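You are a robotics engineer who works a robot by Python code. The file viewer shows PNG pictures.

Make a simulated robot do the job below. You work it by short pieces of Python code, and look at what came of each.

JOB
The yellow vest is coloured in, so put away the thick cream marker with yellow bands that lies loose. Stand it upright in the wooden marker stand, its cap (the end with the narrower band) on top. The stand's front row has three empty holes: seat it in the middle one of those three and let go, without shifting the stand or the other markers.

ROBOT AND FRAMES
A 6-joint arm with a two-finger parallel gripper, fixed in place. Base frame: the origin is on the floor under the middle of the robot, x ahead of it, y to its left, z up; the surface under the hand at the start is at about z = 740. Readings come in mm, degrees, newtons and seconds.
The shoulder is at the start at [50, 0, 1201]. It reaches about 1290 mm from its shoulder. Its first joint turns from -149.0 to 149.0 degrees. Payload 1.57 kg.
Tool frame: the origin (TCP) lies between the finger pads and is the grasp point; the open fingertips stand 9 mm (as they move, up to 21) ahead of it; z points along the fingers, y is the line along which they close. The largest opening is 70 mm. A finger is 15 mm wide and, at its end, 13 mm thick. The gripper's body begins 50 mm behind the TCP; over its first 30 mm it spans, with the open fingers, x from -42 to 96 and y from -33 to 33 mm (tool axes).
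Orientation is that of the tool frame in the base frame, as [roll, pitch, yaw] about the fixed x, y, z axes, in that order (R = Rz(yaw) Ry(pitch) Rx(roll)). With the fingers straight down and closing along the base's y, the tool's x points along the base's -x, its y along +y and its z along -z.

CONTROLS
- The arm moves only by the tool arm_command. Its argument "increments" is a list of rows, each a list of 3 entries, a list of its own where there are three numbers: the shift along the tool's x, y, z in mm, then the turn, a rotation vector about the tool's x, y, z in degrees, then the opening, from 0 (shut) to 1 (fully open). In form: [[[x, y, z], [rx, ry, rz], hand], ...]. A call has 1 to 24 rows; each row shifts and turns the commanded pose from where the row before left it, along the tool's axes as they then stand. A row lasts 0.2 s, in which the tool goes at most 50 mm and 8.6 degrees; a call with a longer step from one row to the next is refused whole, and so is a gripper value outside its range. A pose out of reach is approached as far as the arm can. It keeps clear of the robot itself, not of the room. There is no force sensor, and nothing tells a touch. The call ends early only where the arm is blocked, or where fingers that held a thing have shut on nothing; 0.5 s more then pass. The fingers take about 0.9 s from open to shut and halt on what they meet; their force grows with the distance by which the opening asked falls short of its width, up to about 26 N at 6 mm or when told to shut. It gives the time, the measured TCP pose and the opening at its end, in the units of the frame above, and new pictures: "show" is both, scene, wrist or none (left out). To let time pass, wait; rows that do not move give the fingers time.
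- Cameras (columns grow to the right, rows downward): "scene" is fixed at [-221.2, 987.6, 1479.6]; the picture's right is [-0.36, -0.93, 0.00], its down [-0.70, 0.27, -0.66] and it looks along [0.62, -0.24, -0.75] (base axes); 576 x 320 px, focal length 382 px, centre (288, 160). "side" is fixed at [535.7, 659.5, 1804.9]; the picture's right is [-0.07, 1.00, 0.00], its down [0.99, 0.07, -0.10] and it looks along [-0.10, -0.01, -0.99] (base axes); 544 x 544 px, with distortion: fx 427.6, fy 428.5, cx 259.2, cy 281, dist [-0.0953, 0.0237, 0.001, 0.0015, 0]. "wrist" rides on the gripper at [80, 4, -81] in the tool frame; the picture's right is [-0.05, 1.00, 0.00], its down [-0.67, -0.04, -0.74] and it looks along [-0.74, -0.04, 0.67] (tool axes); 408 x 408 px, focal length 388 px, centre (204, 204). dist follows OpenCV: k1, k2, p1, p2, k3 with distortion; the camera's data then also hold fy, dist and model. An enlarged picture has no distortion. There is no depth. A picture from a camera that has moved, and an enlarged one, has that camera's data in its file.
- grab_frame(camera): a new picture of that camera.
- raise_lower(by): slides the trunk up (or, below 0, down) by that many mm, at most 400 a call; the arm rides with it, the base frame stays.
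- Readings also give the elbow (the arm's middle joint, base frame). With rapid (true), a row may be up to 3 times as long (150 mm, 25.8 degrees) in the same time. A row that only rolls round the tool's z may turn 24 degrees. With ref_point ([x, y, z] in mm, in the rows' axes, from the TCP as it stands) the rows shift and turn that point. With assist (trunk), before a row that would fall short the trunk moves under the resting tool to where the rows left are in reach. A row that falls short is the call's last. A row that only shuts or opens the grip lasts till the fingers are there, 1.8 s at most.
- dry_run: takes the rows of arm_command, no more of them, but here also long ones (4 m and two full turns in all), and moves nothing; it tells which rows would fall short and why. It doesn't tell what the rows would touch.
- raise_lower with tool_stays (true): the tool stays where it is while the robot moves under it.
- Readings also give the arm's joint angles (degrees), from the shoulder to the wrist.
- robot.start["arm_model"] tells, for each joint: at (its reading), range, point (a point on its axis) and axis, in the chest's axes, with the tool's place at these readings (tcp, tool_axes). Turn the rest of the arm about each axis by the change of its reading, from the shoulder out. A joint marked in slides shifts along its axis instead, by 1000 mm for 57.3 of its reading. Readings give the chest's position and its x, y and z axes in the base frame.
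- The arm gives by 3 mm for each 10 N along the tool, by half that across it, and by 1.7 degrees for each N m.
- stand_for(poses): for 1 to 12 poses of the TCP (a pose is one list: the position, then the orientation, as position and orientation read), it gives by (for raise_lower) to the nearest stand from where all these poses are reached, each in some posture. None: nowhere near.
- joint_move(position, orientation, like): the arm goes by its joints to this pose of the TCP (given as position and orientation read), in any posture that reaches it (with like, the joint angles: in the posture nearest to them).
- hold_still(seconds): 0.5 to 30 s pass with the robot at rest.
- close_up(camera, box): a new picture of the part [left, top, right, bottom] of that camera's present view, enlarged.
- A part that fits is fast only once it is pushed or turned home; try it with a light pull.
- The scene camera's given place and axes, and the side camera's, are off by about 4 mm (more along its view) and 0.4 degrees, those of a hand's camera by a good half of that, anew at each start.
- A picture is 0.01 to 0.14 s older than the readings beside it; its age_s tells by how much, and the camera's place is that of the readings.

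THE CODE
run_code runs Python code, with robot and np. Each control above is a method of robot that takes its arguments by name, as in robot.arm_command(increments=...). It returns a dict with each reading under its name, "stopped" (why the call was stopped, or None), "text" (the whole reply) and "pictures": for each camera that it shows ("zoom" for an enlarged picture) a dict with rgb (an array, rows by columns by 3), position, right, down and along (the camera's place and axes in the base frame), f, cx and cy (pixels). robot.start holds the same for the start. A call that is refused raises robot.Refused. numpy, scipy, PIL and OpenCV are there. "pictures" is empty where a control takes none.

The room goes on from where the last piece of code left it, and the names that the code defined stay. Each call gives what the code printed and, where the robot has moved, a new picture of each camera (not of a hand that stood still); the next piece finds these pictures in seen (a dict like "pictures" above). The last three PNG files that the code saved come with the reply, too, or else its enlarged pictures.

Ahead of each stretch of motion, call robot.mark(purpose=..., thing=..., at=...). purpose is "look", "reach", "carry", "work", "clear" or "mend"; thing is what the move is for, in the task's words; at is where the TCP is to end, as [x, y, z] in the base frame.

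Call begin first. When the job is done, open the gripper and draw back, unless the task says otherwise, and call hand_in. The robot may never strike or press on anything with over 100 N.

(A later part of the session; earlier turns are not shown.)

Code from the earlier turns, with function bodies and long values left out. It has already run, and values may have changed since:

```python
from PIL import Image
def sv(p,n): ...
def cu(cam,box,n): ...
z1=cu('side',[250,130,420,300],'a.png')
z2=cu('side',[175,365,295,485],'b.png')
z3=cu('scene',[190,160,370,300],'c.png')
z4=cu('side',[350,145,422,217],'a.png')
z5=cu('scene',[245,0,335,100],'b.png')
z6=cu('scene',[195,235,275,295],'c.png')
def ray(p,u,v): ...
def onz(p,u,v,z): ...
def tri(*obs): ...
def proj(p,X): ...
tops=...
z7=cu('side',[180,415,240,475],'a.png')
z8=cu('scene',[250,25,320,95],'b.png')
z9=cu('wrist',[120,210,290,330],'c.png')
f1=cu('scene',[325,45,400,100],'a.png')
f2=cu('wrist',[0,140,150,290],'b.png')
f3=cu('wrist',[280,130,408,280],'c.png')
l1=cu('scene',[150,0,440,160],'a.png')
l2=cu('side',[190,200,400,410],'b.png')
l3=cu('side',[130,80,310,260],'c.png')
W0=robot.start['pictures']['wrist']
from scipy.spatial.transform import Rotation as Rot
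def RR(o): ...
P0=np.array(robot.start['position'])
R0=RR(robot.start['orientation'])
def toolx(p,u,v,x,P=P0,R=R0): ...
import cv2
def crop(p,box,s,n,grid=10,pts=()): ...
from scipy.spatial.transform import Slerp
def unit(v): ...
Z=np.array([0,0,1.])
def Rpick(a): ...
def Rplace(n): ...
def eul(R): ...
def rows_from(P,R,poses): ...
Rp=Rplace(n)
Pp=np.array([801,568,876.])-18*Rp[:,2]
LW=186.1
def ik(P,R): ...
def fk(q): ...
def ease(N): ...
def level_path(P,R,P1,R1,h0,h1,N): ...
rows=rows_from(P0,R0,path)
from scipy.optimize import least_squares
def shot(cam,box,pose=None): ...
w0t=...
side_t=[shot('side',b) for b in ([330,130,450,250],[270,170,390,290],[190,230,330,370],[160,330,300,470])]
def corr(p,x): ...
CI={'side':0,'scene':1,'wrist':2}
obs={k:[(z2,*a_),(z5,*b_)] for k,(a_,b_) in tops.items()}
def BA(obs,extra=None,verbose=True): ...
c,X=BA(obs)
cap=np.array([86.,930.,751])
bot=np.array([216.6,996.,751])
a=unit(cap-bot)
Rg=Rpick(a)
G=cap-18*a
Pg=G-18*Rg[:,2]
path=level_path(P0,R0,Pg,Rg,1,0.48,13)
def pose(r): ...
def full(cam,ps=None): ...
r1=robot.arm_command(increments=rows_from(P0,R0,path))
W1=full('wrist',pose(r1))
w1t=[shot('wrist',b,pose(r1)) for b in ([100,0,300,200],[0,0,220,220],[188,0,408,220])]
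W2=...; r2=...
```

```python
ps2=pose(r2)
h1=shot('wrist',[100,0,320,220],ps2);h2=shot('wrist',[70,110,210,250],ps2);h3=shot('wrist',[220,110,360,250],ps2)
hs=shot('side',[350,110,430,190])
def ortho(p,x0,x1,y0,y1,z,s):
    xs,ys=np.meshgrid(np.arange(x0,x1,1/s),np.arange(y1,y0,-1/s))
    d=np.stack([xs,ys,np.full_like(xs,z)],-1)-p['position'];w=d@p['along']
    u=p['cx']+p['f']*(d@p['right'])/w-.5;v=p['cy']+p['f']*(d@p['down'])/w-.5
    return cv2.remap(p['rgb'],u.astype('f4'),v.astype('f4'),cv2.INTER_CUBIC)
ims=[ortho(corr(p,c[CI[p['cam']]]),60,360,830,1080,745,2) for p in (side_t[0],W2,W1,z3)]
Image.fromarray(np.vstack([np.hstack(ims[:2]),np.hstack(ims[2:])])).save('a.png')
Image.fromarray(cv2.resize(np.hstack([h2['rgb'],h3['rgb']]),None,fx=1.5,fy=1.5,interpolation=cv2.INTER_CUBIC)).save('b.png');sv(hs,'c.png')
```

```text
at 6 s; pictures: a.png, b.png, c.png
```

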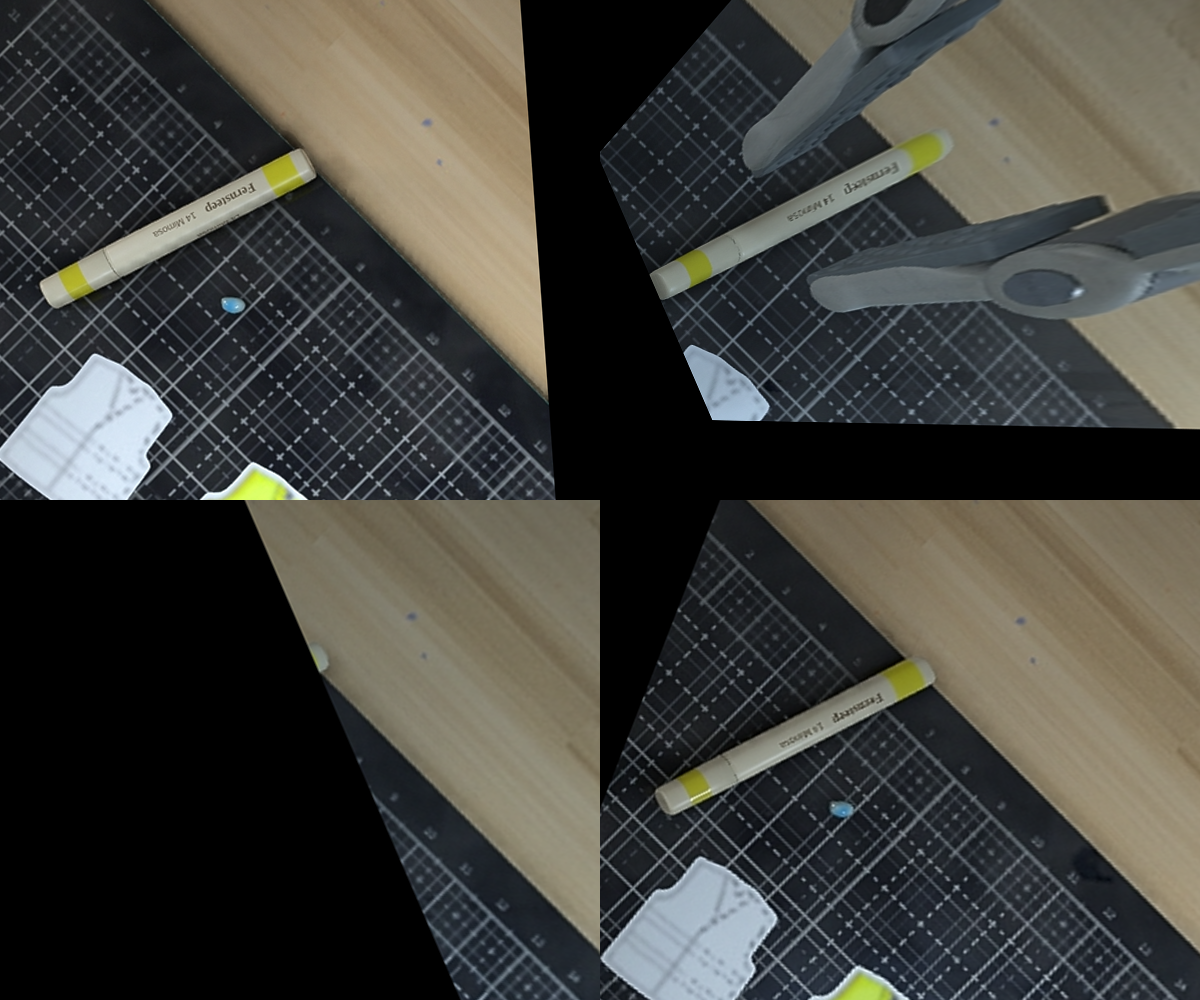

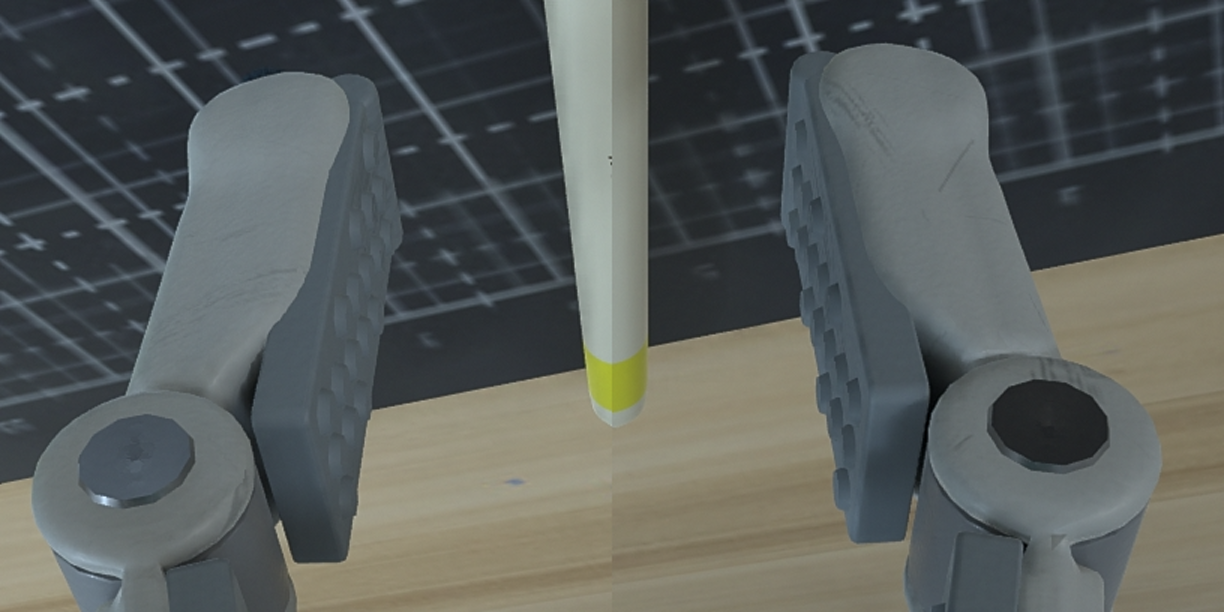

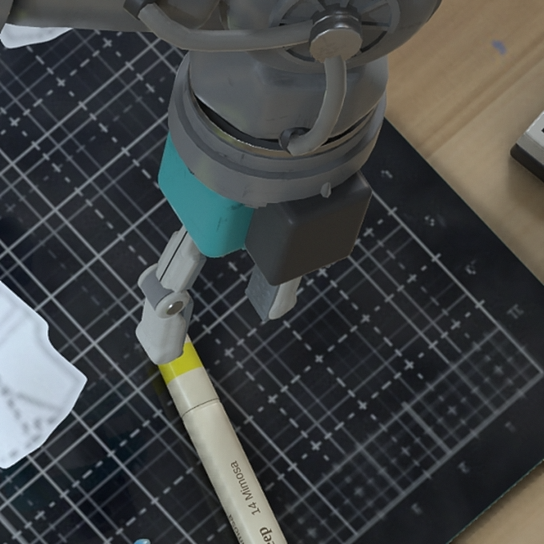

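```python
def hp(im,s1=1.2,s2=6):
    g=cv2.cvtColor(im,cv2.COLOR_RGB2GRAY).astype('f4');return cv2.GaussianBlur(g,(0,0),s1)-cv2.GaussianBlur(g,(0,0),s2)
def cc(p): return corr(p,c[CI[p['cam']]])
def match(pa,pb,reg,z,s=2,w=22,sr=10,step=24,thr=.8):
    A=ortho(cc(pa),*reg,z,s);B=ortho(cc(pb),*reg,z,s);a_,b_=hp(A),hp(B);out=[]
    for v in range(w+sr,A.shape[0]-w-sr,step):
        for u in range(w+sr,A.shape[1]-w-sr,step):
            if (A[v-w:v+w+1,u-w:u+w+1].sum(2)==0).any() or (B[v-w-sr:v+w+sr+1,u-w-sr:u+w+sr+1].sum(2)==0).any():continue
            T=a_[v-w:v+w+1,u-w:u+w+1];gy,gx=np.gradient(T);ev=np.linalg.eigvalsh([[np.sum(gx*gx),np.sum(gx*gy)],[np.sum(gx*gy),np.sum(gy*gy)]])
            if ev[0]<.25*ev[1]:continue
            m=cv2.matchTemplate(b_[v-w-sr:v+w+sr+1,u-w-sr:u+w+sr+1],T,cv2.TM_CCOEFF_NORMED);j,i=np.unravel_index(m.argmax(),m.shape)
            if m.max()<thr or min(i,j)==0 or max(i,j)==2*sr:continue
            di=.5*(m[j,i-1]-m[j,i+1])/(m[j,i-1]-2*m[j,i]+m[j,i+1]);dj=.5*(m[j-1,i]-m[j+1,i])/(m[j-1,i]-2*m[j,i]+m[j+1,i])
            Xa=np.array([reg[0]+u/s,reg[3]-v/s,z]);Xb=Xa+[(i+di-sr)/s,-(j+dj-sr)/s,0]
            col=A[v-w:v+w+1,u-w:u+w+1].astype(float);warm=np.mean(col[...,0]-col[...,2]>12)
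            out.append((pa,proj(cc(pa),Xa),pb,proj(cc(pb),Xb),'mat' if warm<.01 else 'table' if warm>.97 else 'mix',Xa))
    return [o for o in out if o[4]!='mix']
M=[]
sc_t=[shot('scene',b) for b in ([230,90,400,190],[230,20,400,120])]
for pa,pb in [(side_t[0],W2),(side_t[0],W1),(side_t[1],W1),(z3,W2),(z3,W1),(side_t[0],z3),(side_t[1],z3),(side_t[1],W0),(z1,z3),(W1,W2)]:
    m=match(pa,pb,(40,440,600,1080),745);M+=m;print(len(m),sum(o[4]=='mat' for o in m))
def fit(M,obs,wviews,verbose=True):
    ks=list(obs);X0=np.array([tri(*obs[k])[0] for k in ks]);nv=len(wviews)
    def vi(p):
        for i,w in enumerate(wviews):
            if np.allclose(w[0],p['pose'][0]):return i
    def res(v):
        c=v[:18].reshape(3,6);zz=dict(mat=v[18],table=v[19]);e=v[20:20+6*nv].reshape(-1,6);X=v[20+6*nv:].reshape(-1,3)
        r=[c[0]/[3,3,5,.3,.3,.3],c[1]/[3,3,5,.3,.3,.3],c[2]/[1.7,1.7,2.8,.17,.17,.17],(e/[.4,.4,.4,.07,.07,.07]).ravel(),[(v[18]-v[19]-2.5)/1]]
        cache={}
        def C(p):
            if id(p) not in cache: cache[id(p)]=corr(p,c[CI[p['cam']]]+(e[vi(p)] if p['cam']=='wrist' else 0))
            return cache[id(p)]
        for pa,ua,pb,ub,k,_ in M: r.append((onz(C(pa),*ua,zz[k])-onz(C(pb),*ub,zz[k]))[:2]/.4)
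        for k,x in zip(ks,X):
            for p,u,w in obs[k]: r.append((proj(C(p),x)-[u,w])/max(0.9,0.35*p['f']/400))
        return np.concatenate(r)
    s=least_squares(res,np.r_[c.ravel(),745,742,np.zeros(6*nv),X0.ravel()],loss='cauchy',f_scale=2,max_nfev=25)
    sd=np.sqrt(np.diag(np.linalg.inv(s.jac.T@s.jac)));v=s.x
    print(v[:18].reshape(3,6),'\n',sd[:18].reshape(3,6),'\nz',v[18:20],sd[18:20],'\n',v[20:20+6*nv].reshape(-1,6),'med',np.median(abs(s.fun)))
    return v[:18].reshape(3,6),v[18:20],v[20:20+6*nv].reshape(-1,6),dict(zip(ks,v[20+6*nv:].reshape(-1,3)))
c,zz,ee,X=fit(M[::2],obs,[(P0,R0),pose(r1),ps2])
for k in X:print(k,X[k])
```

```text
55 55
10 8
13 10
1 1
22 8
190 170
218 206
18 6
386 336
4 4
[[ 1.24  0.75 -7.65 -0.16  0.12  0.04]
 [-0.76  6.34 -7.01  0.18  0.16  0.33]
 [-2.7  -1.16 -1.81 -0.01  0.11  0.05]] 
 [[2.18 1.86 3.23 0.06 0.05 0.12]
 [1.71 2.02 2.45 0.04 0.09 0.1 ]
 [1.83 1.78 1.67 0.08 0.13 0.08]] 
z [742.9  736.65] [2.09 2.09] 
 [[ 0.18 -0.13 -0.02  0.03  0.03  0.01]
 [ 0.06  0.22  0.08 -0.04  0.03 -0.02]
 [-0.4  -0.14 -0.09  0.01 -0.04  0.01]] med 0.09944579270893428
lime [698.38 672.43 891.89]
red [720.16 651.23 891.24]
blue [742.29 630.25 890.98]
pink [785.54 587.14 890.28]
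brown [827.41 544.35 891.21]
navy [723.1  696.87 891.43]
teal [744.65 675.51 891.17]
dred [852.36 568.58 890.04]
cap [ 83.97 932.59 749.63]
bot [215.65 999.3  750.88]
blue2 [175.94 929.11 744.93]
sqA [675.98 636.01 738.78]
sqB [781.36 529.52 740.18]
sfr [671.36 670.66 787.32]
sfl [845.75 494.32 788.18]
stain [667.6  677.96 737.67]
bottle [475.37 556.57 797.88]
matc [414.37 798.54 742.58]
at 6 s; pictures: 063_zoom.png, 064_zoom.png
```

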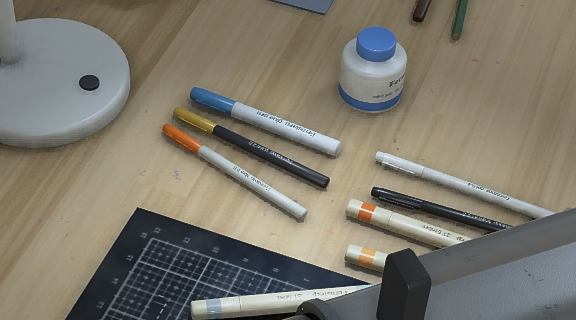

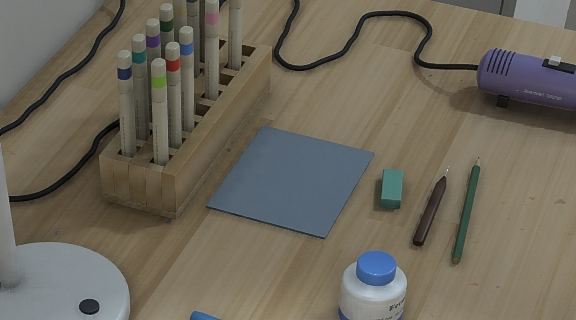

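```python
def ccw(p,i): return corr(p,c[2]+ee[i])
for xx in (5,7.5,10):
    A0=toolx(cc(W0),15.5,252.5,xx);
    A=toolx(cc(f2),43,305,xx);B=toolx(cc(h2),90.7,304.7,xx,*ps2);Cc=toolx(cc(h3),291.3,281.3,xx,*ps2)
    print(xx,'pivot',A,B,Cc,B-A)
    L0=toolx(cc(f2),165,280,xx);Rr0=toolx(cc(f3),286,278,xx);L=toolx(cc(h2),305/1.5,425/1.5,xx,*ps2);Rr=toolx(cc(h3),(872-612)/1.5,398/1.5,xx,*ps2)
    print('  padback',L0,Rr0,L,Rr,(Rr0-L0-Rr+L)[1],69.7-32.6)
    print('  tip',toolx(cc(h2),372/1.5,77/1.5,xx,*ps2),toolx(cc(h3),(795-612)/1.5,56/1.5,xx,*ps2),toolx(cc(h2),290/1.5,71/1.5,xx,*ps2),toolx(cc(h3),(885-612)/1.5,43/1.5,xx,*ps2))
    print('  far tip',toolx(cc(h2),402/1.5,238/1.5,xx-15,*ps2),toolx(cc(h3),(781-612)/1.5,218/1.5,xx-15,*ps2),'far back',toolx(cc(h2),348/1.5,560/1.5,xx-15,*ps2),toolx(cc(h3),(849-612)/1.5,540/1.5,xx-15,*ps2))
print('side pivot',toolx(cc(hs),174,306,7.5,*ps2),toolx(cc(hs),174,306,-7.5,*ps2),'tips',toolx(cc(hs),170,362,-7.5,*ps2),toolx(cc(hs),265,321,-7.5,*ps2))
crop(h1,(120,0,280,200),4,'a.png');crop(h1,(150,300,280,408),5,'b.png')
```

```text
5 pivot [  5.   -50.13 -25.97] [  5.   -27.34 -11.34] [  5.    31.41 -11.35] [ 0.   22.79 14.63]
  padback [  5.   -39.4  -23.58] [  5.    35.74 -23.31] [  5.   -17.02  -9.2 ] [ 5.   21.05 -8.85] 37.07372114454015 37.1
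  tip [  5.   -15.64  26.2 ] [ 5.   19.94 26.23] [  5.   -22.1   27.42] [ 5.   26.87 27.35]
  far tip [-10.   -15.2   24.41] [-10.    19.54  24.73] far back [-10.   -16.72  -8.53] [-10.    20.94  -8.42]
7.5 pivot [  7.5  -48.49 -27.76] [  7.5  -26.33 -13.5 ] [  7.5   30.55 -13.51] [ 0.   22.15 14.26]
  padback [  7.5  -38.11 -25.45] [  7.5   34.61 -25.18] [  7.5  -16.34 -11.43] [  7.5   20.52 -11.1 ] 35.85269802589545 37.1
  tip [  7.5  -15.    22.84] [ 7.5  19.44 22.87] [  7.5  -21.26  24.02] [ 7.5  26.16 23.96]
  far tip [ -7.5  -14.68  21.64] [-7.5  19.13 21.95] far back [ -7.5  -16.16 -10.42] [ -7.5   20.49 -10.32]
10 pivot [ 10.   -46.84 -29.56] [ 10.   -25.33 -15.67] [ 10.    29.69 -15.67] [ 0.   21.52 13.89]
  padback [ 10.   -36.81 -27.32] [ 10.    33.47 -27.06] [ 10.   -15.66 -13.66] [ 10.    19.99 -13.34] 34.63167490725074 37.1
  tip [ 10.   -14.37  19.49] [10.   18.94 19.51] [ 10.   -20.42  20.63] [10.   25.44 20.56]
  far tip [ -5.   -14.16  18.87] [-5.   18.72 19.17] far back [ -5.   -15.6  -12.31] [ -5.    20.05 -12.21]
side pivot [  7.5  -14.09   8.59] [ -7.5  -26.53 -17.42] tips [ -7.5  -21.38  20.32] [-7.5  18.02 18.77]
at 6 s; pictures: a.png, b.png
```

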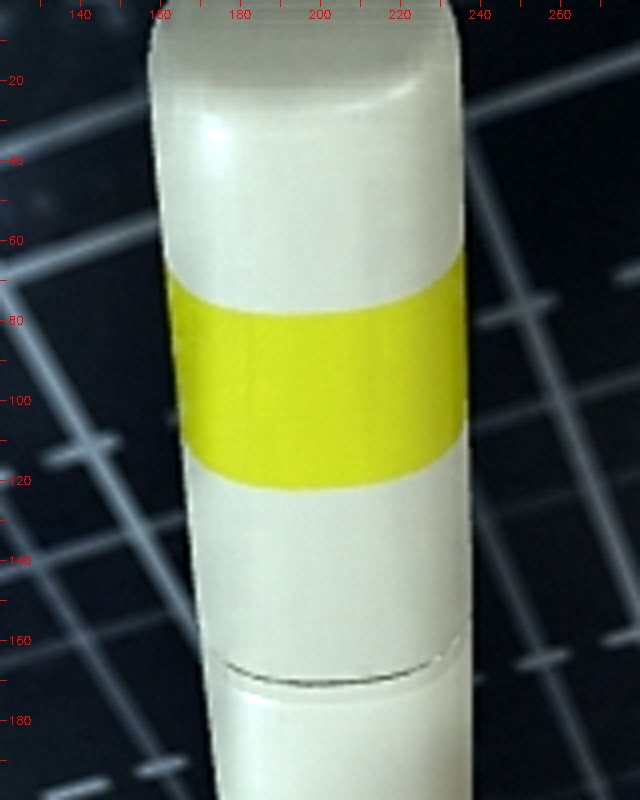

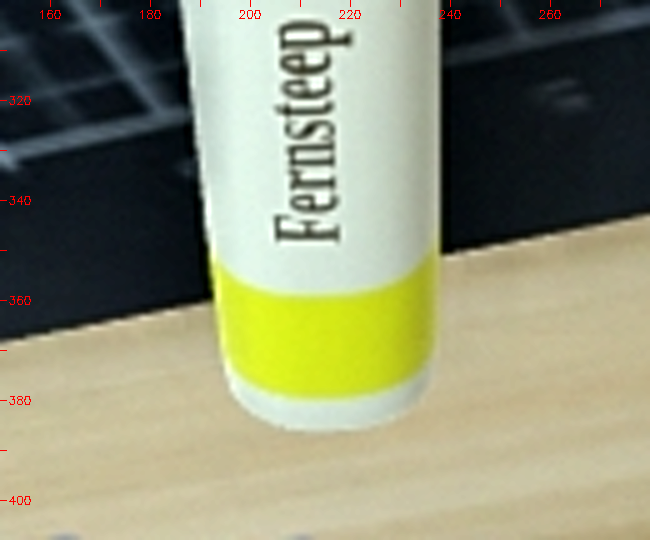

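```python
for p in (W0,f2,f3,w0t[0],W1,w1t[0],W2,h1,h2,h3):
    P,R=p['pose'];print(R.T@(p['position']-P),np.round(R.T@p['along'],4).tolist(),np.round(R.T@p['right'],4).tolist(),p['f'],p['cx'],p['cy'],p['position'])
print(seen['wrist']['position'])
Image.fromarray(np.hstack([W0['rgb'],W1['rgb'],W2['rgb']])).save('a.png')
```

```text
[ 80.    3.2 -81. ] [-0.7443, -0.0393, 0.6667] [-0.0526, 0.9986, 0.0002] 387.5 204.0 204.0 [ 212.1  649.5 1095.5]
[ 80.    3.2 -81. ] [-0.7443, -0.0393, 0.6667] [-0.0526, 0.9986, 0.0002] 1054.1 554.9 174.1 [ 212.1  649.5 1095.5]
[ 80.    3.2 -81. ] [-0.7443, -0.0393, 0.6667] [-0.0526, 0.9986, 0.0002] 1054.1 -146.9 201.3 [ 212.1  649.5 1095.5]
[ 80.    3.2 -81. ] [-0.7443, -0.0393, 0.6667] [-0.0526, 0.9986, 0.0002] 718.7 378.3 378.3 [ 212.1  649.5 1095.5]
[ 82.78   6.62 -79.83] [-0.7445, -0.0384, 0.6665] [-0.0531, 0.9986, -0.0017] 387.5 204.0 204.0 [   5.9  897.4 1078.4]
[ 82.78   6.62 -79.83] [-0.7445, -0.0384, 0.6665] [-0.0531, 0.9986, -0.0017] 790.6 212.2 416.2 [   5.9  897.4 1078.4]
[ 81.37   6.89 -79.02] [-0.744, -0.0371, 0.6671] [-0.052, 0.9987, -0.0025] 387.5 204.0 204.0 [  6.5 898.5 871.6]
[ 81.37   6.89 -79.02] [-0.744, -0.0371, 0.6671] [-0.052, 0.9987, -0.0025] 718.7 192.9 378.3 [  6.5 898.5 871.6]
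[ 81.37   6.89 -79.02] [-0.744, -0.0371, 0.6671] [-0.052, 0.9987, -0.0025] 1129.4 390.5 273.9 [  6.5 898.5 871.6]
[ 81.37   6.89 -79.02] [-0.744, -0.0371, 0.6671] [-0.052, 0.9987, -0.0025] 1129.4 -46.6 273.9 [  6.5 898.5 871.6]
[  6.5 898.5 871.6]
at 6 s; pictures: a.png
```

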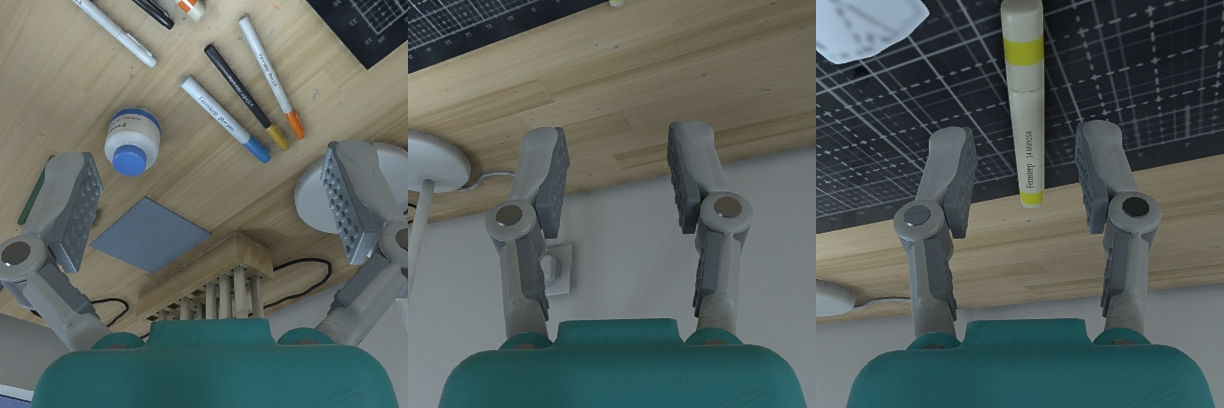

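```python
CM=np.array([80.3,4.2,-80.7]);CB=R0.T@np.c_[W0['right'],W0['down'],W0['along']];CB=Rot.from_matrix(CB).as_matrix()
def remount(p):
    P,R=p['pose'];p['position']=P+R@CM;p['right'],p['down'],p['along']=(R@CB).T;return p
ps0=(np.array([292.3,646.4,1014.9]),R0)
Rr_=RR([-179.9,14.78,-153.2]);ps1=(np.array([98.2,936.6,1021.4]),Rr_);ps2=(np.array([98.2,936.6,816.3]),Rr_)
for p in [W0,z9,f2,f3]+w0t:p['pose']=ps0;remount(p)
for p in [W1]+w1t:p['pose']=ps1;remount(p)
for p in [W2,h1,h2,h3]:p['pose']=ps2;remount(p)
w2t=[remount(shot('wrist',b,ps2)) for b in ([0,0,220,220],[188,0,408,220],[100,170,300,300])]
c[2]=0;c[0]=[1.4,.7,-4,-.14,.13,.04]
M=[]
for pa,pb in [(side_t[0],w2t[0]),(side_t[0],w2t[1]),(side_t[0],w2t[2]),(side_t[0],w1t[1]),(side_t[1],w1t[1]),(side_t[0],w1t[0]),(side_t[1],w0t[1]),(side_t[2],w0t[1]),(side_t[3],w0t[2]),(w1t[1],w2t[0]),(w1t[0],w2t[2])]:
    m=match(pa,pb,(40,800,450,1080),743,sr=12,thr=.75);M+=m;print(len(m),sum(o[4]=='mat' for o in m))
M+=match(side_t[0],z3,(40,440,600,1080),743)[::6]+match(side_t[1],z3,(40,440,600,1080),743)[::6]
c,zz,ee,X=fit(M,obs,[ps0,ps1,ps2])
for k in X:print(k,X[k])
for xx in (5,7.5,10):
    A=toolx(cc(f2),43,305,xx,*ps0);B=toolx(cc(h2),90.7,304.7,xx,*ps2);Cc=toolx(cc(h3),291.3,281.3,xx,*ps2)
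    print(xx,'pivot',A,B,Cc,B-A)
    L0=toolx(cc(f2),165,280,xx,*ps0);Rr0=toolx(cc(f3),286,278,xx,*ps0);L=toolx(cc(h2),305/1.5,425/1.5,xx,*ps2);Rr=toolx(cc(h3),(872-612)/1.5,398/1.5,xx,*ps2)
    print('  padback',L0,Rr0,L,Rr,(Rr0-L0-Rr+L)[1],69.7-32.6)
    print('  tip',toolx(cc(h2),372/1.5,77/1.5,xx,*ps2),toolx(cc(h3),(795-612)/1.5,56/1.5,xx,*ps2),toolx(cc(h2),290/1.5,71/1.5,xx,*ps2),toolx(cc(h3),(885-612)/1.5,43/1.5,xx,*ps2))
    print('  far tip',toolx(cc(h2),402/1.5,238/1.5,xx-15,*ps2),toolx(cc(h3),(781-612)/1.5,218/1.5,xx-15,*ps2))
q=ccw(h1,2)
for zc in (zz[0]+6.2,):
    for u0,u1,v in((161.5,236,64),(171,238,160),(192,238,350)):
        A,B=onz(q,u0,v,zc),onz(q,u1,v-3,zc);print((A+B)/2,np.linalg.norm(A-B),ps2[1].T@((A+B)/2-ps2[0]))
print(onz(q,196,22,zz[0]+11.5),onz(q,216,386,zz[0]+11.7))
```

```text
17 17
15 15
8 0
13 5
26 6
19 0
19 5
70 6
42 3
2 2
20 0
[[ 1.88  0.04 -2.36 -0.09  0.14 -0.04]
 [-0.43  3.98 -3.22  0.15  0.17  0.24]
 [-1.25 -0.35 -2.66  0.01  0.06  0.04]] 
 [[2.06 1.95 2.44 0.09 0.08 0.12]
 [1.96 1.75 1.94 0.06 0.11 0.11]
 [1.45 1.47 1.62 0.06 0.11 0.08]] 
z [747.46 741.47] [1.82 1.83] 
 [[-0.3  -0.    0.69  0.02 -0.04  0.01]
 [ 0.03 -0.17 -0.56 -0.02  0.01  0.03]
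 [-0.19  0.18 -0.24  0.    0.03 -0.03]] med 0.24485755722139402
lime [694.49 673.51 894.68]
red [716.08 652.52 894.07]
blue [738.01 631.75 893.81]
pink [780.89 589.11 893.15]
brown [822.39 546.76 894.1 ]
navy [719.03 697.75 894.07]
teal [740.38 676.6  893.81]
dred [847.2  570.8  892.69]
cap [ 85.06 930.21 755.26]
bot [214.97 996.23 755.72]
blue2 [175.94 926.88 750.22]
sqA [671.66 637.22 743.27]
sqB [776.1  532.18 744.72]
sfr [667.28 671.55 791.13]
sfl [839.89 496.97 792.4 ]
stain [663.32 678.75 742.17]
bottle [473.23 558.83 802.62]
matc [412.21 797.93 748.22]
5 pivot [  5.   -48.01 -26.58] [  5.   -28.48 -15.17] [  5.    29.48 -15.04] [ 0.   19.53 11.4 ]
  padback [  5.   -37.23 -24.17] [  5.    38.25 -23.87] [  5.   -18.3  -13.04] [  5.    19.26 -12.61] 37.91914882027737 37.1
  tip [  5.   -17.06  21.91] [ 5.   18.04 22.  ] [  5.   -23.44  23.1 ] [ 5.   24.88 23.11]
  far tip [-10.   -16.67  20.36] [-10.    17.67  20.75]
7.5 pivot [  7.5  -46.36 -28.37] [  7.5  -27.46 -17.33] [  7.5   28.63 -17.21] [ 0.   18.9  11.04]
  padback [  7.5  -35.93 -26.04] [  7.5   37.11 -25.75] [  7.5  -17.61 -15.27] [  7.5   18.74 -14.85] 36.69718902122059 37.1
  tip [  7.5  -16.41  18.55] [ 7.5  17.56 18.64] [  7.5  -22.59  19.7 ] [ 7.5  24.17 19.72]
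  far tip [ -7.5  -16.14  17.59] [-7.5  17.27 17.97]
10 pivot [ 10.   -44.72 -30.16] [ 10.   -26.45 -19.5 ] [ 10.    27.78 -19.37] [ 0.   18.27 10.67]
  padback [ 10.   -34.63 -27.91] [ 10.    35.98 -27.63] [ 10.   -16.92 -17.5 ] [ 10.    18.22 -17.09] 35.475229222163804 37.1
  tip [ 10.   -15.76  15.19] [10.   17.07 15.28] [ 10.   -21.73  16.31] [10.   23.47 16.33]
  far tip [ -5.   -15.61  14.82] [-5.   16.88 15.18]
[ 96.15 936.38 753.66] 14.872651110493537 [17.84  0.84 60.08]
[119.62 948.47 753.66] 15.566982822799384 [-7.68  1.05 66.81]
[199.71 989.37 753.66] 15.853511623314692 [-94.64   1.49  89.75]
[ 84.58 930.52 758.96] [215.76 997.29 759.16]
at 6 s; pictures: 065_zoom.png, 066_zoom.png, 067_zoom.png
```

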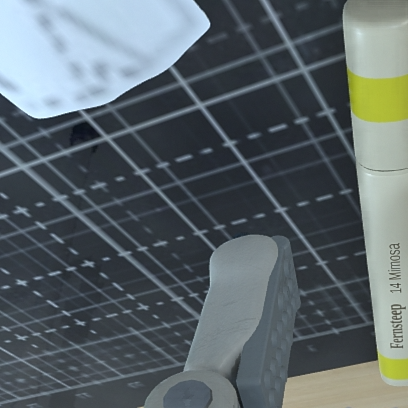

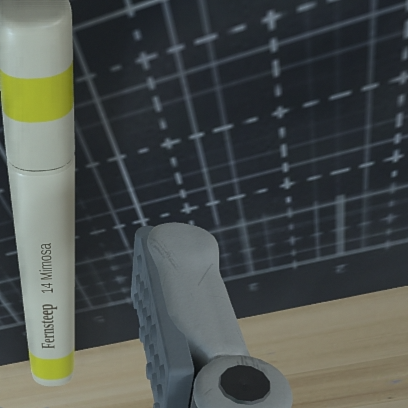

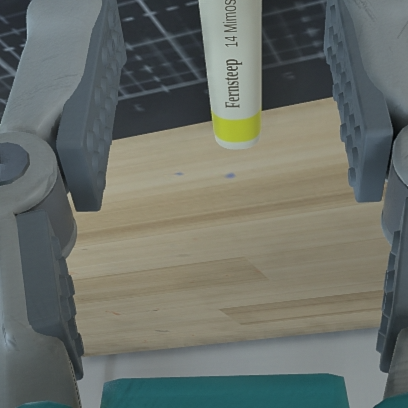

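```python
robot.mark(purpose='reach',thing='thick cream marker with yellow bands',at=[98.2,936.6,770.5])
r3=robot.raise_lower(by=-45.8);print(r3['text'])
ps3=(np.array([98.2,936.6,770.5]),Rr_)
w3t=[remount(shot('wrist',b,ps3)) for b in ([0,0,220,220],[188,0,408,220],[100,60,320,280])]
M3=[]
for pa,pb in [(w2t[0],w3t[0]),(w2t[1],w3t[1]),(side_t[0],w3t[0]),(side_t[0],w3t[1])]:
    m=match(pa,pb,(0,300,800,1080),747.5,sr=8,step=14,thr=.75);M3+=m;print(len(m))
c,zz,ee,X=fit(M+M3,obs,[ps0,ps1,ps2,ps3])
sv(w3t[2],'a.png')
```

```text
time: 7.1
position: [98.2, 937.0, 769.7]
orientation: [-179.9, 14.8, -153.2]
opening: 32.6
joint angles: [-89.7, 0.0, 12.5, 12.5, -13.3, -83.3, 63.6]
elbow: [53.5, 817.0, 951.3]
trunk travel left (down, up): [-445.0, 525.0]
chest position: [0.4, 1.1, 949.9]
chest axes: [[1.0, 0.0, 0.0001], [0.0, 1.0, -0.0001], [-0.0001, 0.0001, 1.0]]
16
5
27
9
[[ 1.79  0.23 -2.09 -0.13  0.18  0.05]
 [-1.78  3.06 -2.48  0.13  0.19  0.33]
 [-0.88  0.19 -1.33 -0.01  0.02  0.12]] 
 [[1.93 1.86 2.19 0.08 0.08 0.11]
 [1.78 1.65 1.77 0.06 0.1  0.1 ]
 [1.28 1.35 1.39 0.05 0.1  0.07]] 
z [747.37 741.38] [1.66 1.67] 
 [[ 0.13 -0.1   0.14  0.04 -0.03  0.01]
 [ 0.   -0.13 -0.39 -0.01  0.01  0.01]
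 [-0.17  0.23  0.05  0.01  0.04 -0.02]
 [-0.01  0.03  0.11 -0.03 -0.01  0.02]] med 0.20380658166835194
at 7 s; pictures: scene, wrist, side, a.png
```

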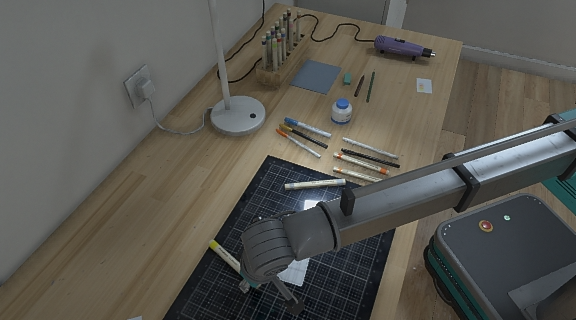

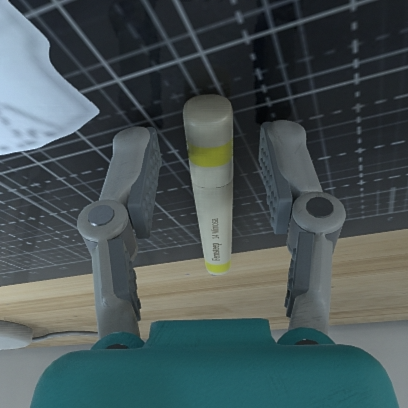

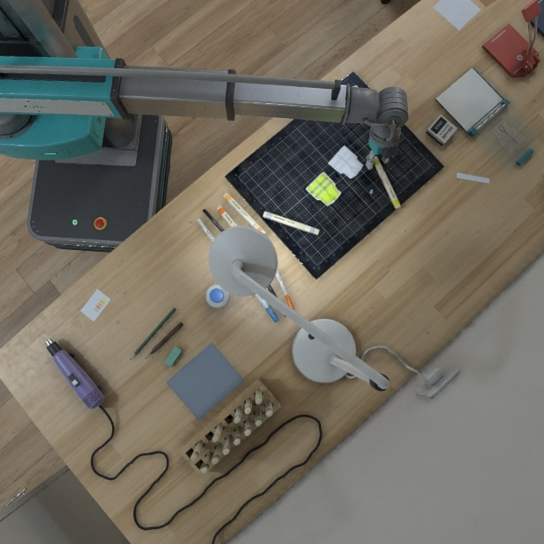

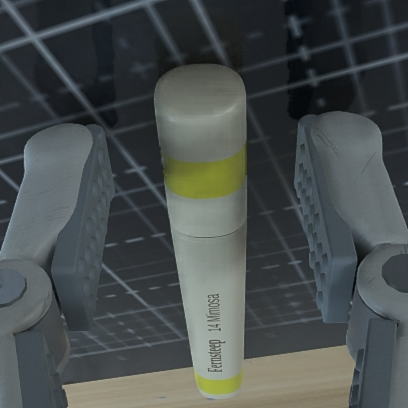

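```python
r4=robot.arm_command(increments=[[[0,0,0],[0,0,0],0]]);print(r4['text'])
g1=remount(shot('wrist',[100,60,320,280],ps3))
Image.fromarray(np.hstack([w3t[2]['rgb'],g1['rgb']])).save('a.png')
```

```text
time: 7.8
position: [98.2, 937.0, 769.7]
orientation: [-179.9, 14.7, -153.2]
opening: 15.2
joint angles: [-89.7, 0.0, 12.5, 12.5, -13.3, -83.3, 63.6]
elbow: [53.5, 817.0, 951.3]
joints allow a turn about the tool's z of: [100.0, -230.0]
trunk travel left (down, up): [-445.0, 525.0]
chest position: [0.4, 1.1, 949.9]
chest axes: [[1.0, 0.0, 0.0001], [0.0, 1.0, -0.0001], [-0.0001, 0.0001, 1.0]]
at 8 s; pictures: scene, wrist, side, a.png
```

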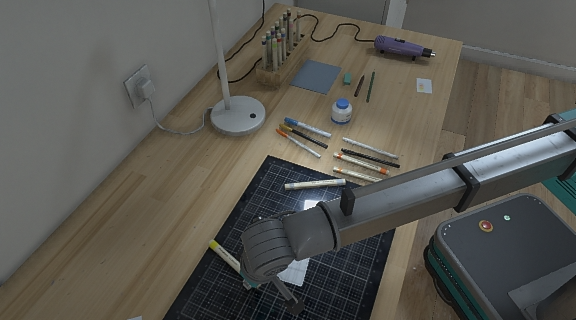

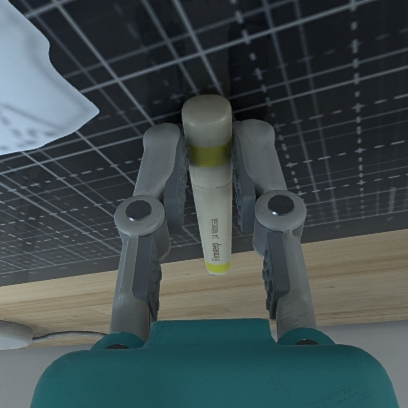

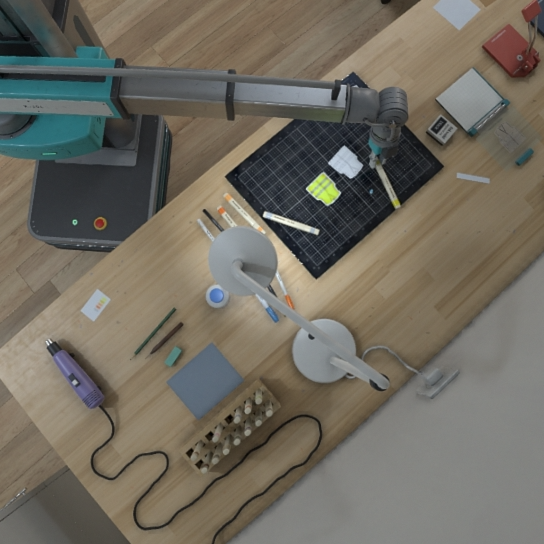

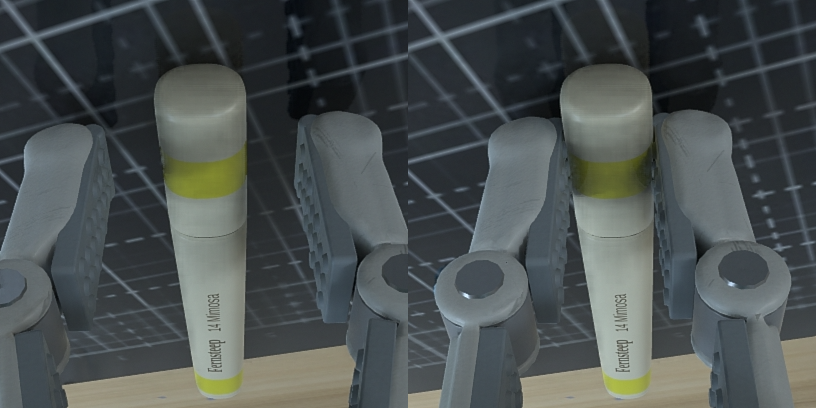

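```python
sA=shot('side',[310,60,420,170]);sB=shot('scene',[220,170,400,320])
Pt,Rt=ps3
cap_t=Rt.T@(np.array([84.2,930.3,753.6])-Pt);bot_t=Rt.T@(np.array([216.3,997.5,753.6])-Pt);print(cap_t,bot_t,np.linalg.norm(cap_t-bot_t))
robot.mark(purpose='carry',thing='thick cream marker with yellow bands',at=[98.2,936.6,828.5])
r5=robot.raise_lower(by=58);print(r5['text'])
ps4=(np.array([98.2,936.6,828.5]),Rr_)
g2=remount(shot('wrist',[100,60,320,280],ps4))
Image.fromarray(np.hstack([g1['rgb'],g2['rgb']])).save('a.png');sv(sA,'b.png');sv(sB,'c.png')
```

```text
[19.14  0.71 12.43] [-124.17    1.2    50.24] 148.21015484777016
time: 9.1
position: [97.0, 936.5, 827.7]
orientation: [-179.9, 14.8, -153.3]
opening: 14.7
joint angles: [-89.7, 0.0, 12.5, 12.5, -13.3, -83.3, 63.6]
elbow: [53.8, 813.0, 1005.6]
trunk travel left (down, up): [-503.0, 467.0]
chest position: [0.2, 0.6, 1007.4]
chest axes: [[1.0, 0.0, 0.0001], [0.0, 1.0, 0.0], [-0.0001, 0.0, 1.0]]
at 9 s; pictures: scene, wrist, side, a.png, b.png, c.png
```

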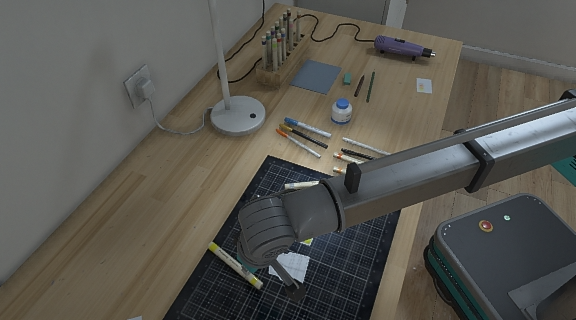

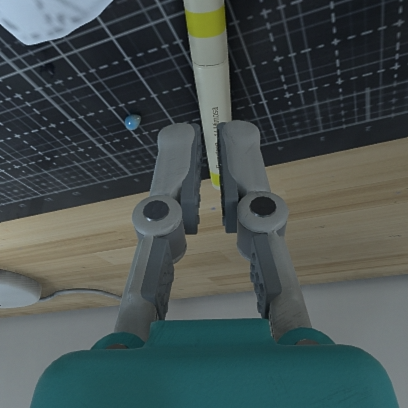

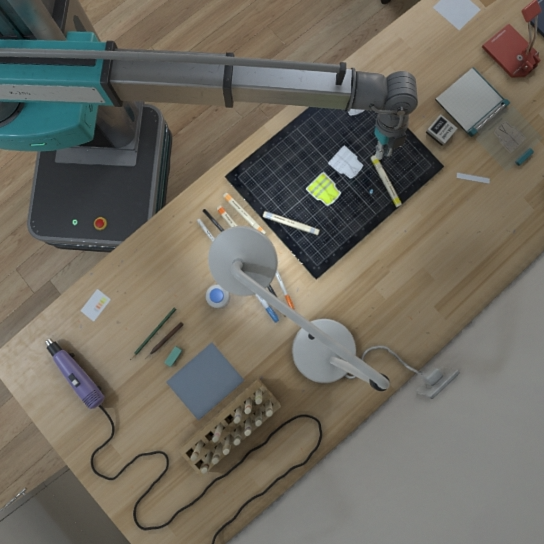

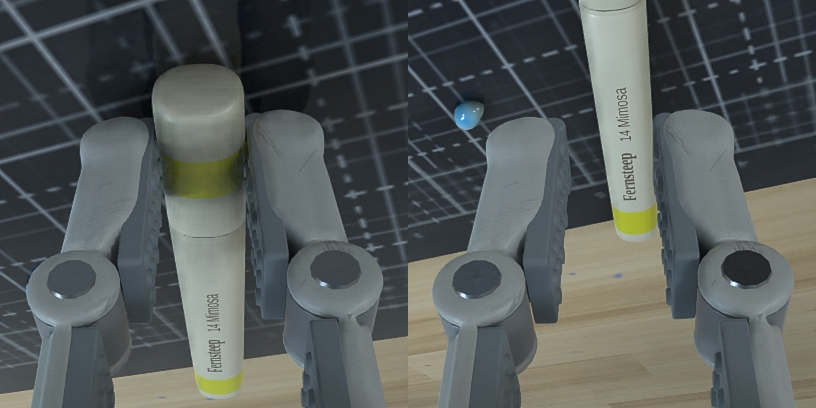

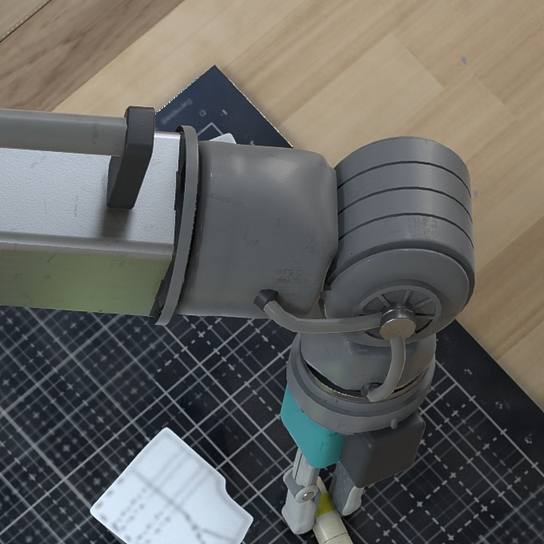

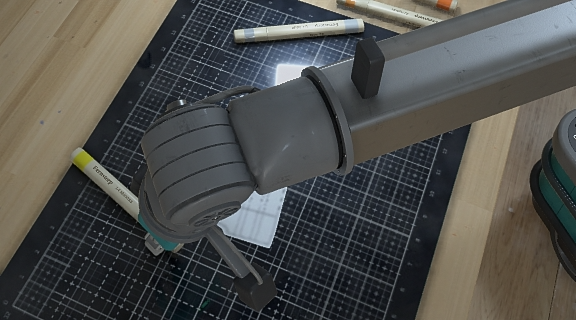

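```python
def gam(im,hi=90): return (np.clip(im/hi,0,1)**0.9*255).astype(np.uint8)
Image.fromarray(cv2.resize(np.vstack([gam(w3t[2]['rgb'][:220]),gam(g1['rgb'][:220])]),None,fx=2.5,fy=2.5,interpolation=cv2.INTER_CUBIC)).save('a.png')
rr=robot.grab_frame(camera='wrist');print(rr['text'])
z4b=shot('side',[350,145,422,217]);z6b=shot('scene',[195,235,275,295]);h4=remount(shot('wrist',[100,0,320,220],ps4))
Image.fromarray(np.hstack([z4['rgb'],z4b['rgb']])).save('b.png');Image.fromarray(cv2.resize(h4['rgb'],None,fx=2,fy=2,interpolation=cv2.INTER_CUBIC)).save('c.png')
```

```text
taken
at 9 s; pictures: a.png, b.png, c.png
```

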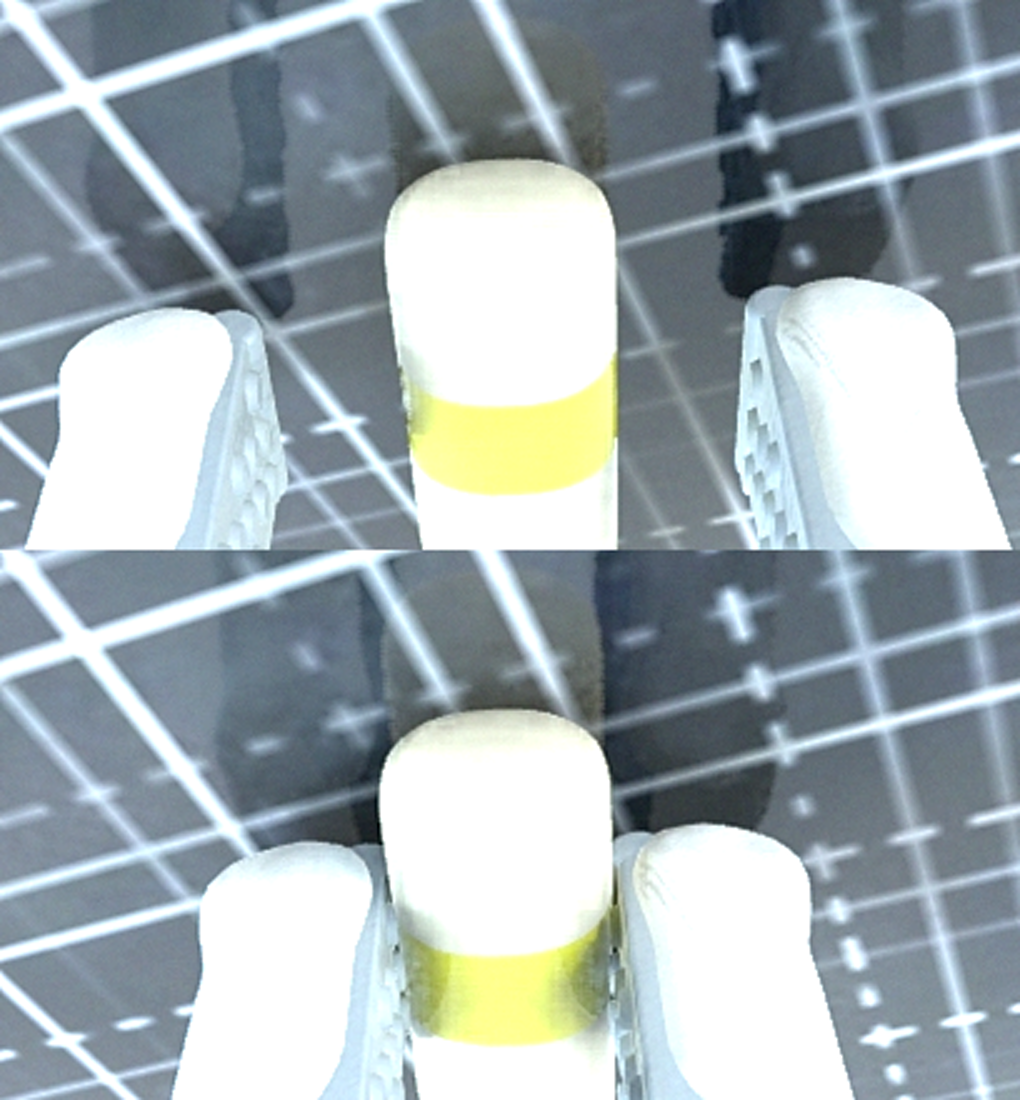

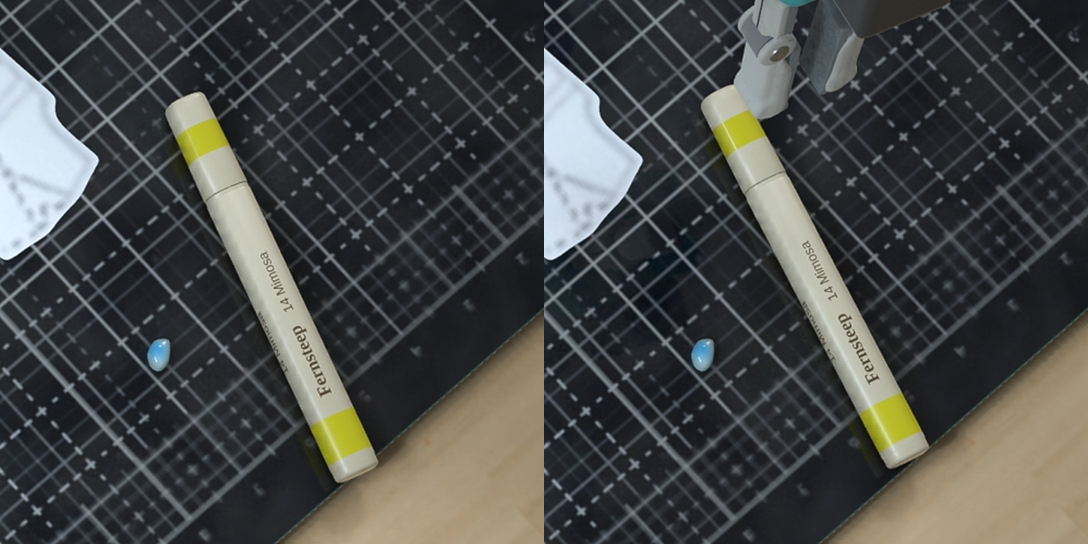

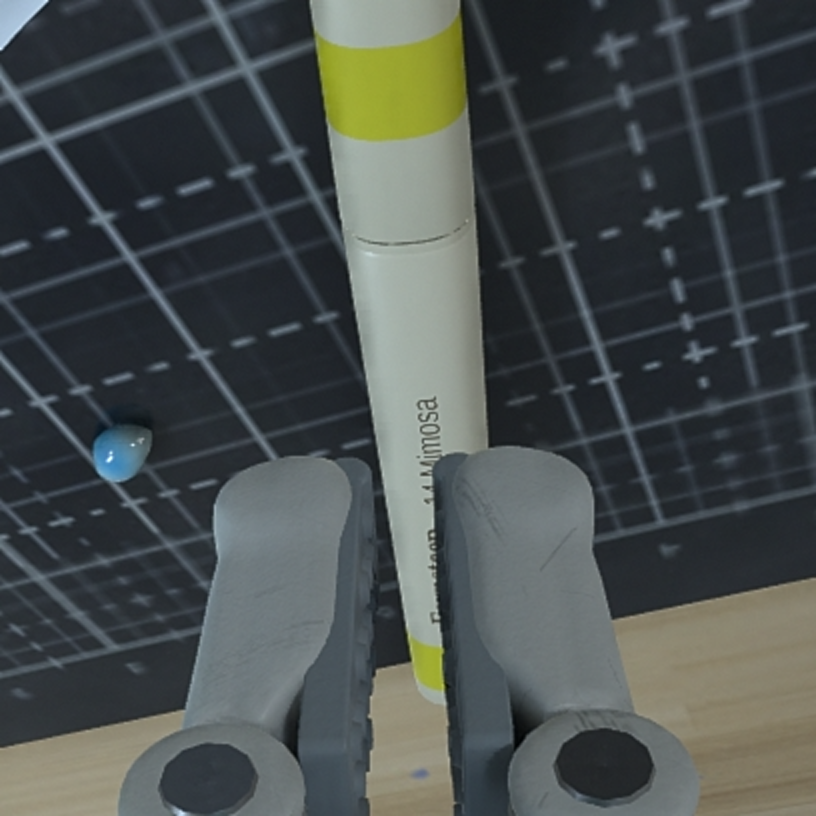

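```python
robot.mark(purpose='mend',thing='thick cream marker with yellow bands',at=[98.2,936.6,828.5])
r6=robot.hold_still(seconds=0.5);print(r6['text'])
Wc=ps3[0]-LW*ps3[1][:,2];print('wrist',Wc)
print('knob',tri((cc(sA),398,321),(cc(sB),177,103))[0]-Wc)
print('post top',tri((cc(sA),141,122),(cc(sB),370,50))[0]-Wc)
def perp(p,u,v,Wc,e):
    o,d=ray(cc(p),u,v);nn=unit(np.cross(d,e));return (o-Wc)@nn
e=unit([0.005,1,0])
print('ring',perp(sA,190,127,Wc,e),perp(sA,163,324,Wc,e),'tube',perp(sA,160,133,Wc,e),perp(sA,140,313,Wc,e))
Wc4=ps4[0]-LW*ps4[1][:,2];sC=shot('side',[0,0,280,200]);sv(sC,'a.png');sD=shot('scene',[380,60,576,260]);sv(sD,'b.png')
for nm,uv in dict(cap=((184.5,100),(176.5,93.5)),seam=((225,191),(222,182)),bot=((357,472),(364,457))).items(): print(nm,onz(cc(z4),*uv[0],754),onz(cc(z4b),*uv[1],754))
q=cc(h4)
for u0,u1,v in((157,231,16),(172,237.5,112),(188.5,243.5,220)):
    A,B=onz(q,u0,v,753.6),onz(q,u1,v-6,753.6);print((A+B)/2,np.linalg.norm(A-B))
A,B=onz(cc(g2),204,208,753.6),onz(cc(g2),248.5,204,753.6);print((A+B)/2,np.linalg.norm(A-B))
```

```text
time: 10.0
position: [96.9, 936.5, 827.6]
orientation: [-179.9, 14.8, -153.2]
opening: 0.2
joint angles: [-89.7, 0.0, 12.5, 12.5, -13.3, -83.3, 63.6]
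elbow: [54.7, 814.2, 1008.1]
trunk travel left (down, up): [-503.0, 467.0]
chest position: [0.2, 0.6, 1007.4]
chest axes: [[1.0, 0.0, 0.0001], [0.0, 1.0, -0.0001], [-0.0001, 0.0001, 1.0]]
wrist [ 55.68 915.48 950.44]
knob [45.02 -0.48 15.86]
post top [  -1.68 -128.78   77.36]
ring -41.589577221110176 41.08932830912546 tube -38.30938095850571 37.0887896451343
cap [ 86.11 931.96 754.  ] [ 83.93 929.04 754.  ]
seam [118.23 947.58 754.  ] [115.04 946.39 754.  ]
bot [216.04 997.63 754.  ] [210.51 999.87 754.  ]
[ 95.73 935.88 753.6 ] 15.166158682595386
[117.48 948.28 753.6 ] 15.468296001064514
[151.54 967.41 753.6 ] 15.701719896730795
[198.56 993.78 753.6 ] 15.655146728036204
at 10 s; pictures: scene, wrist, side, a.png, b.png
```

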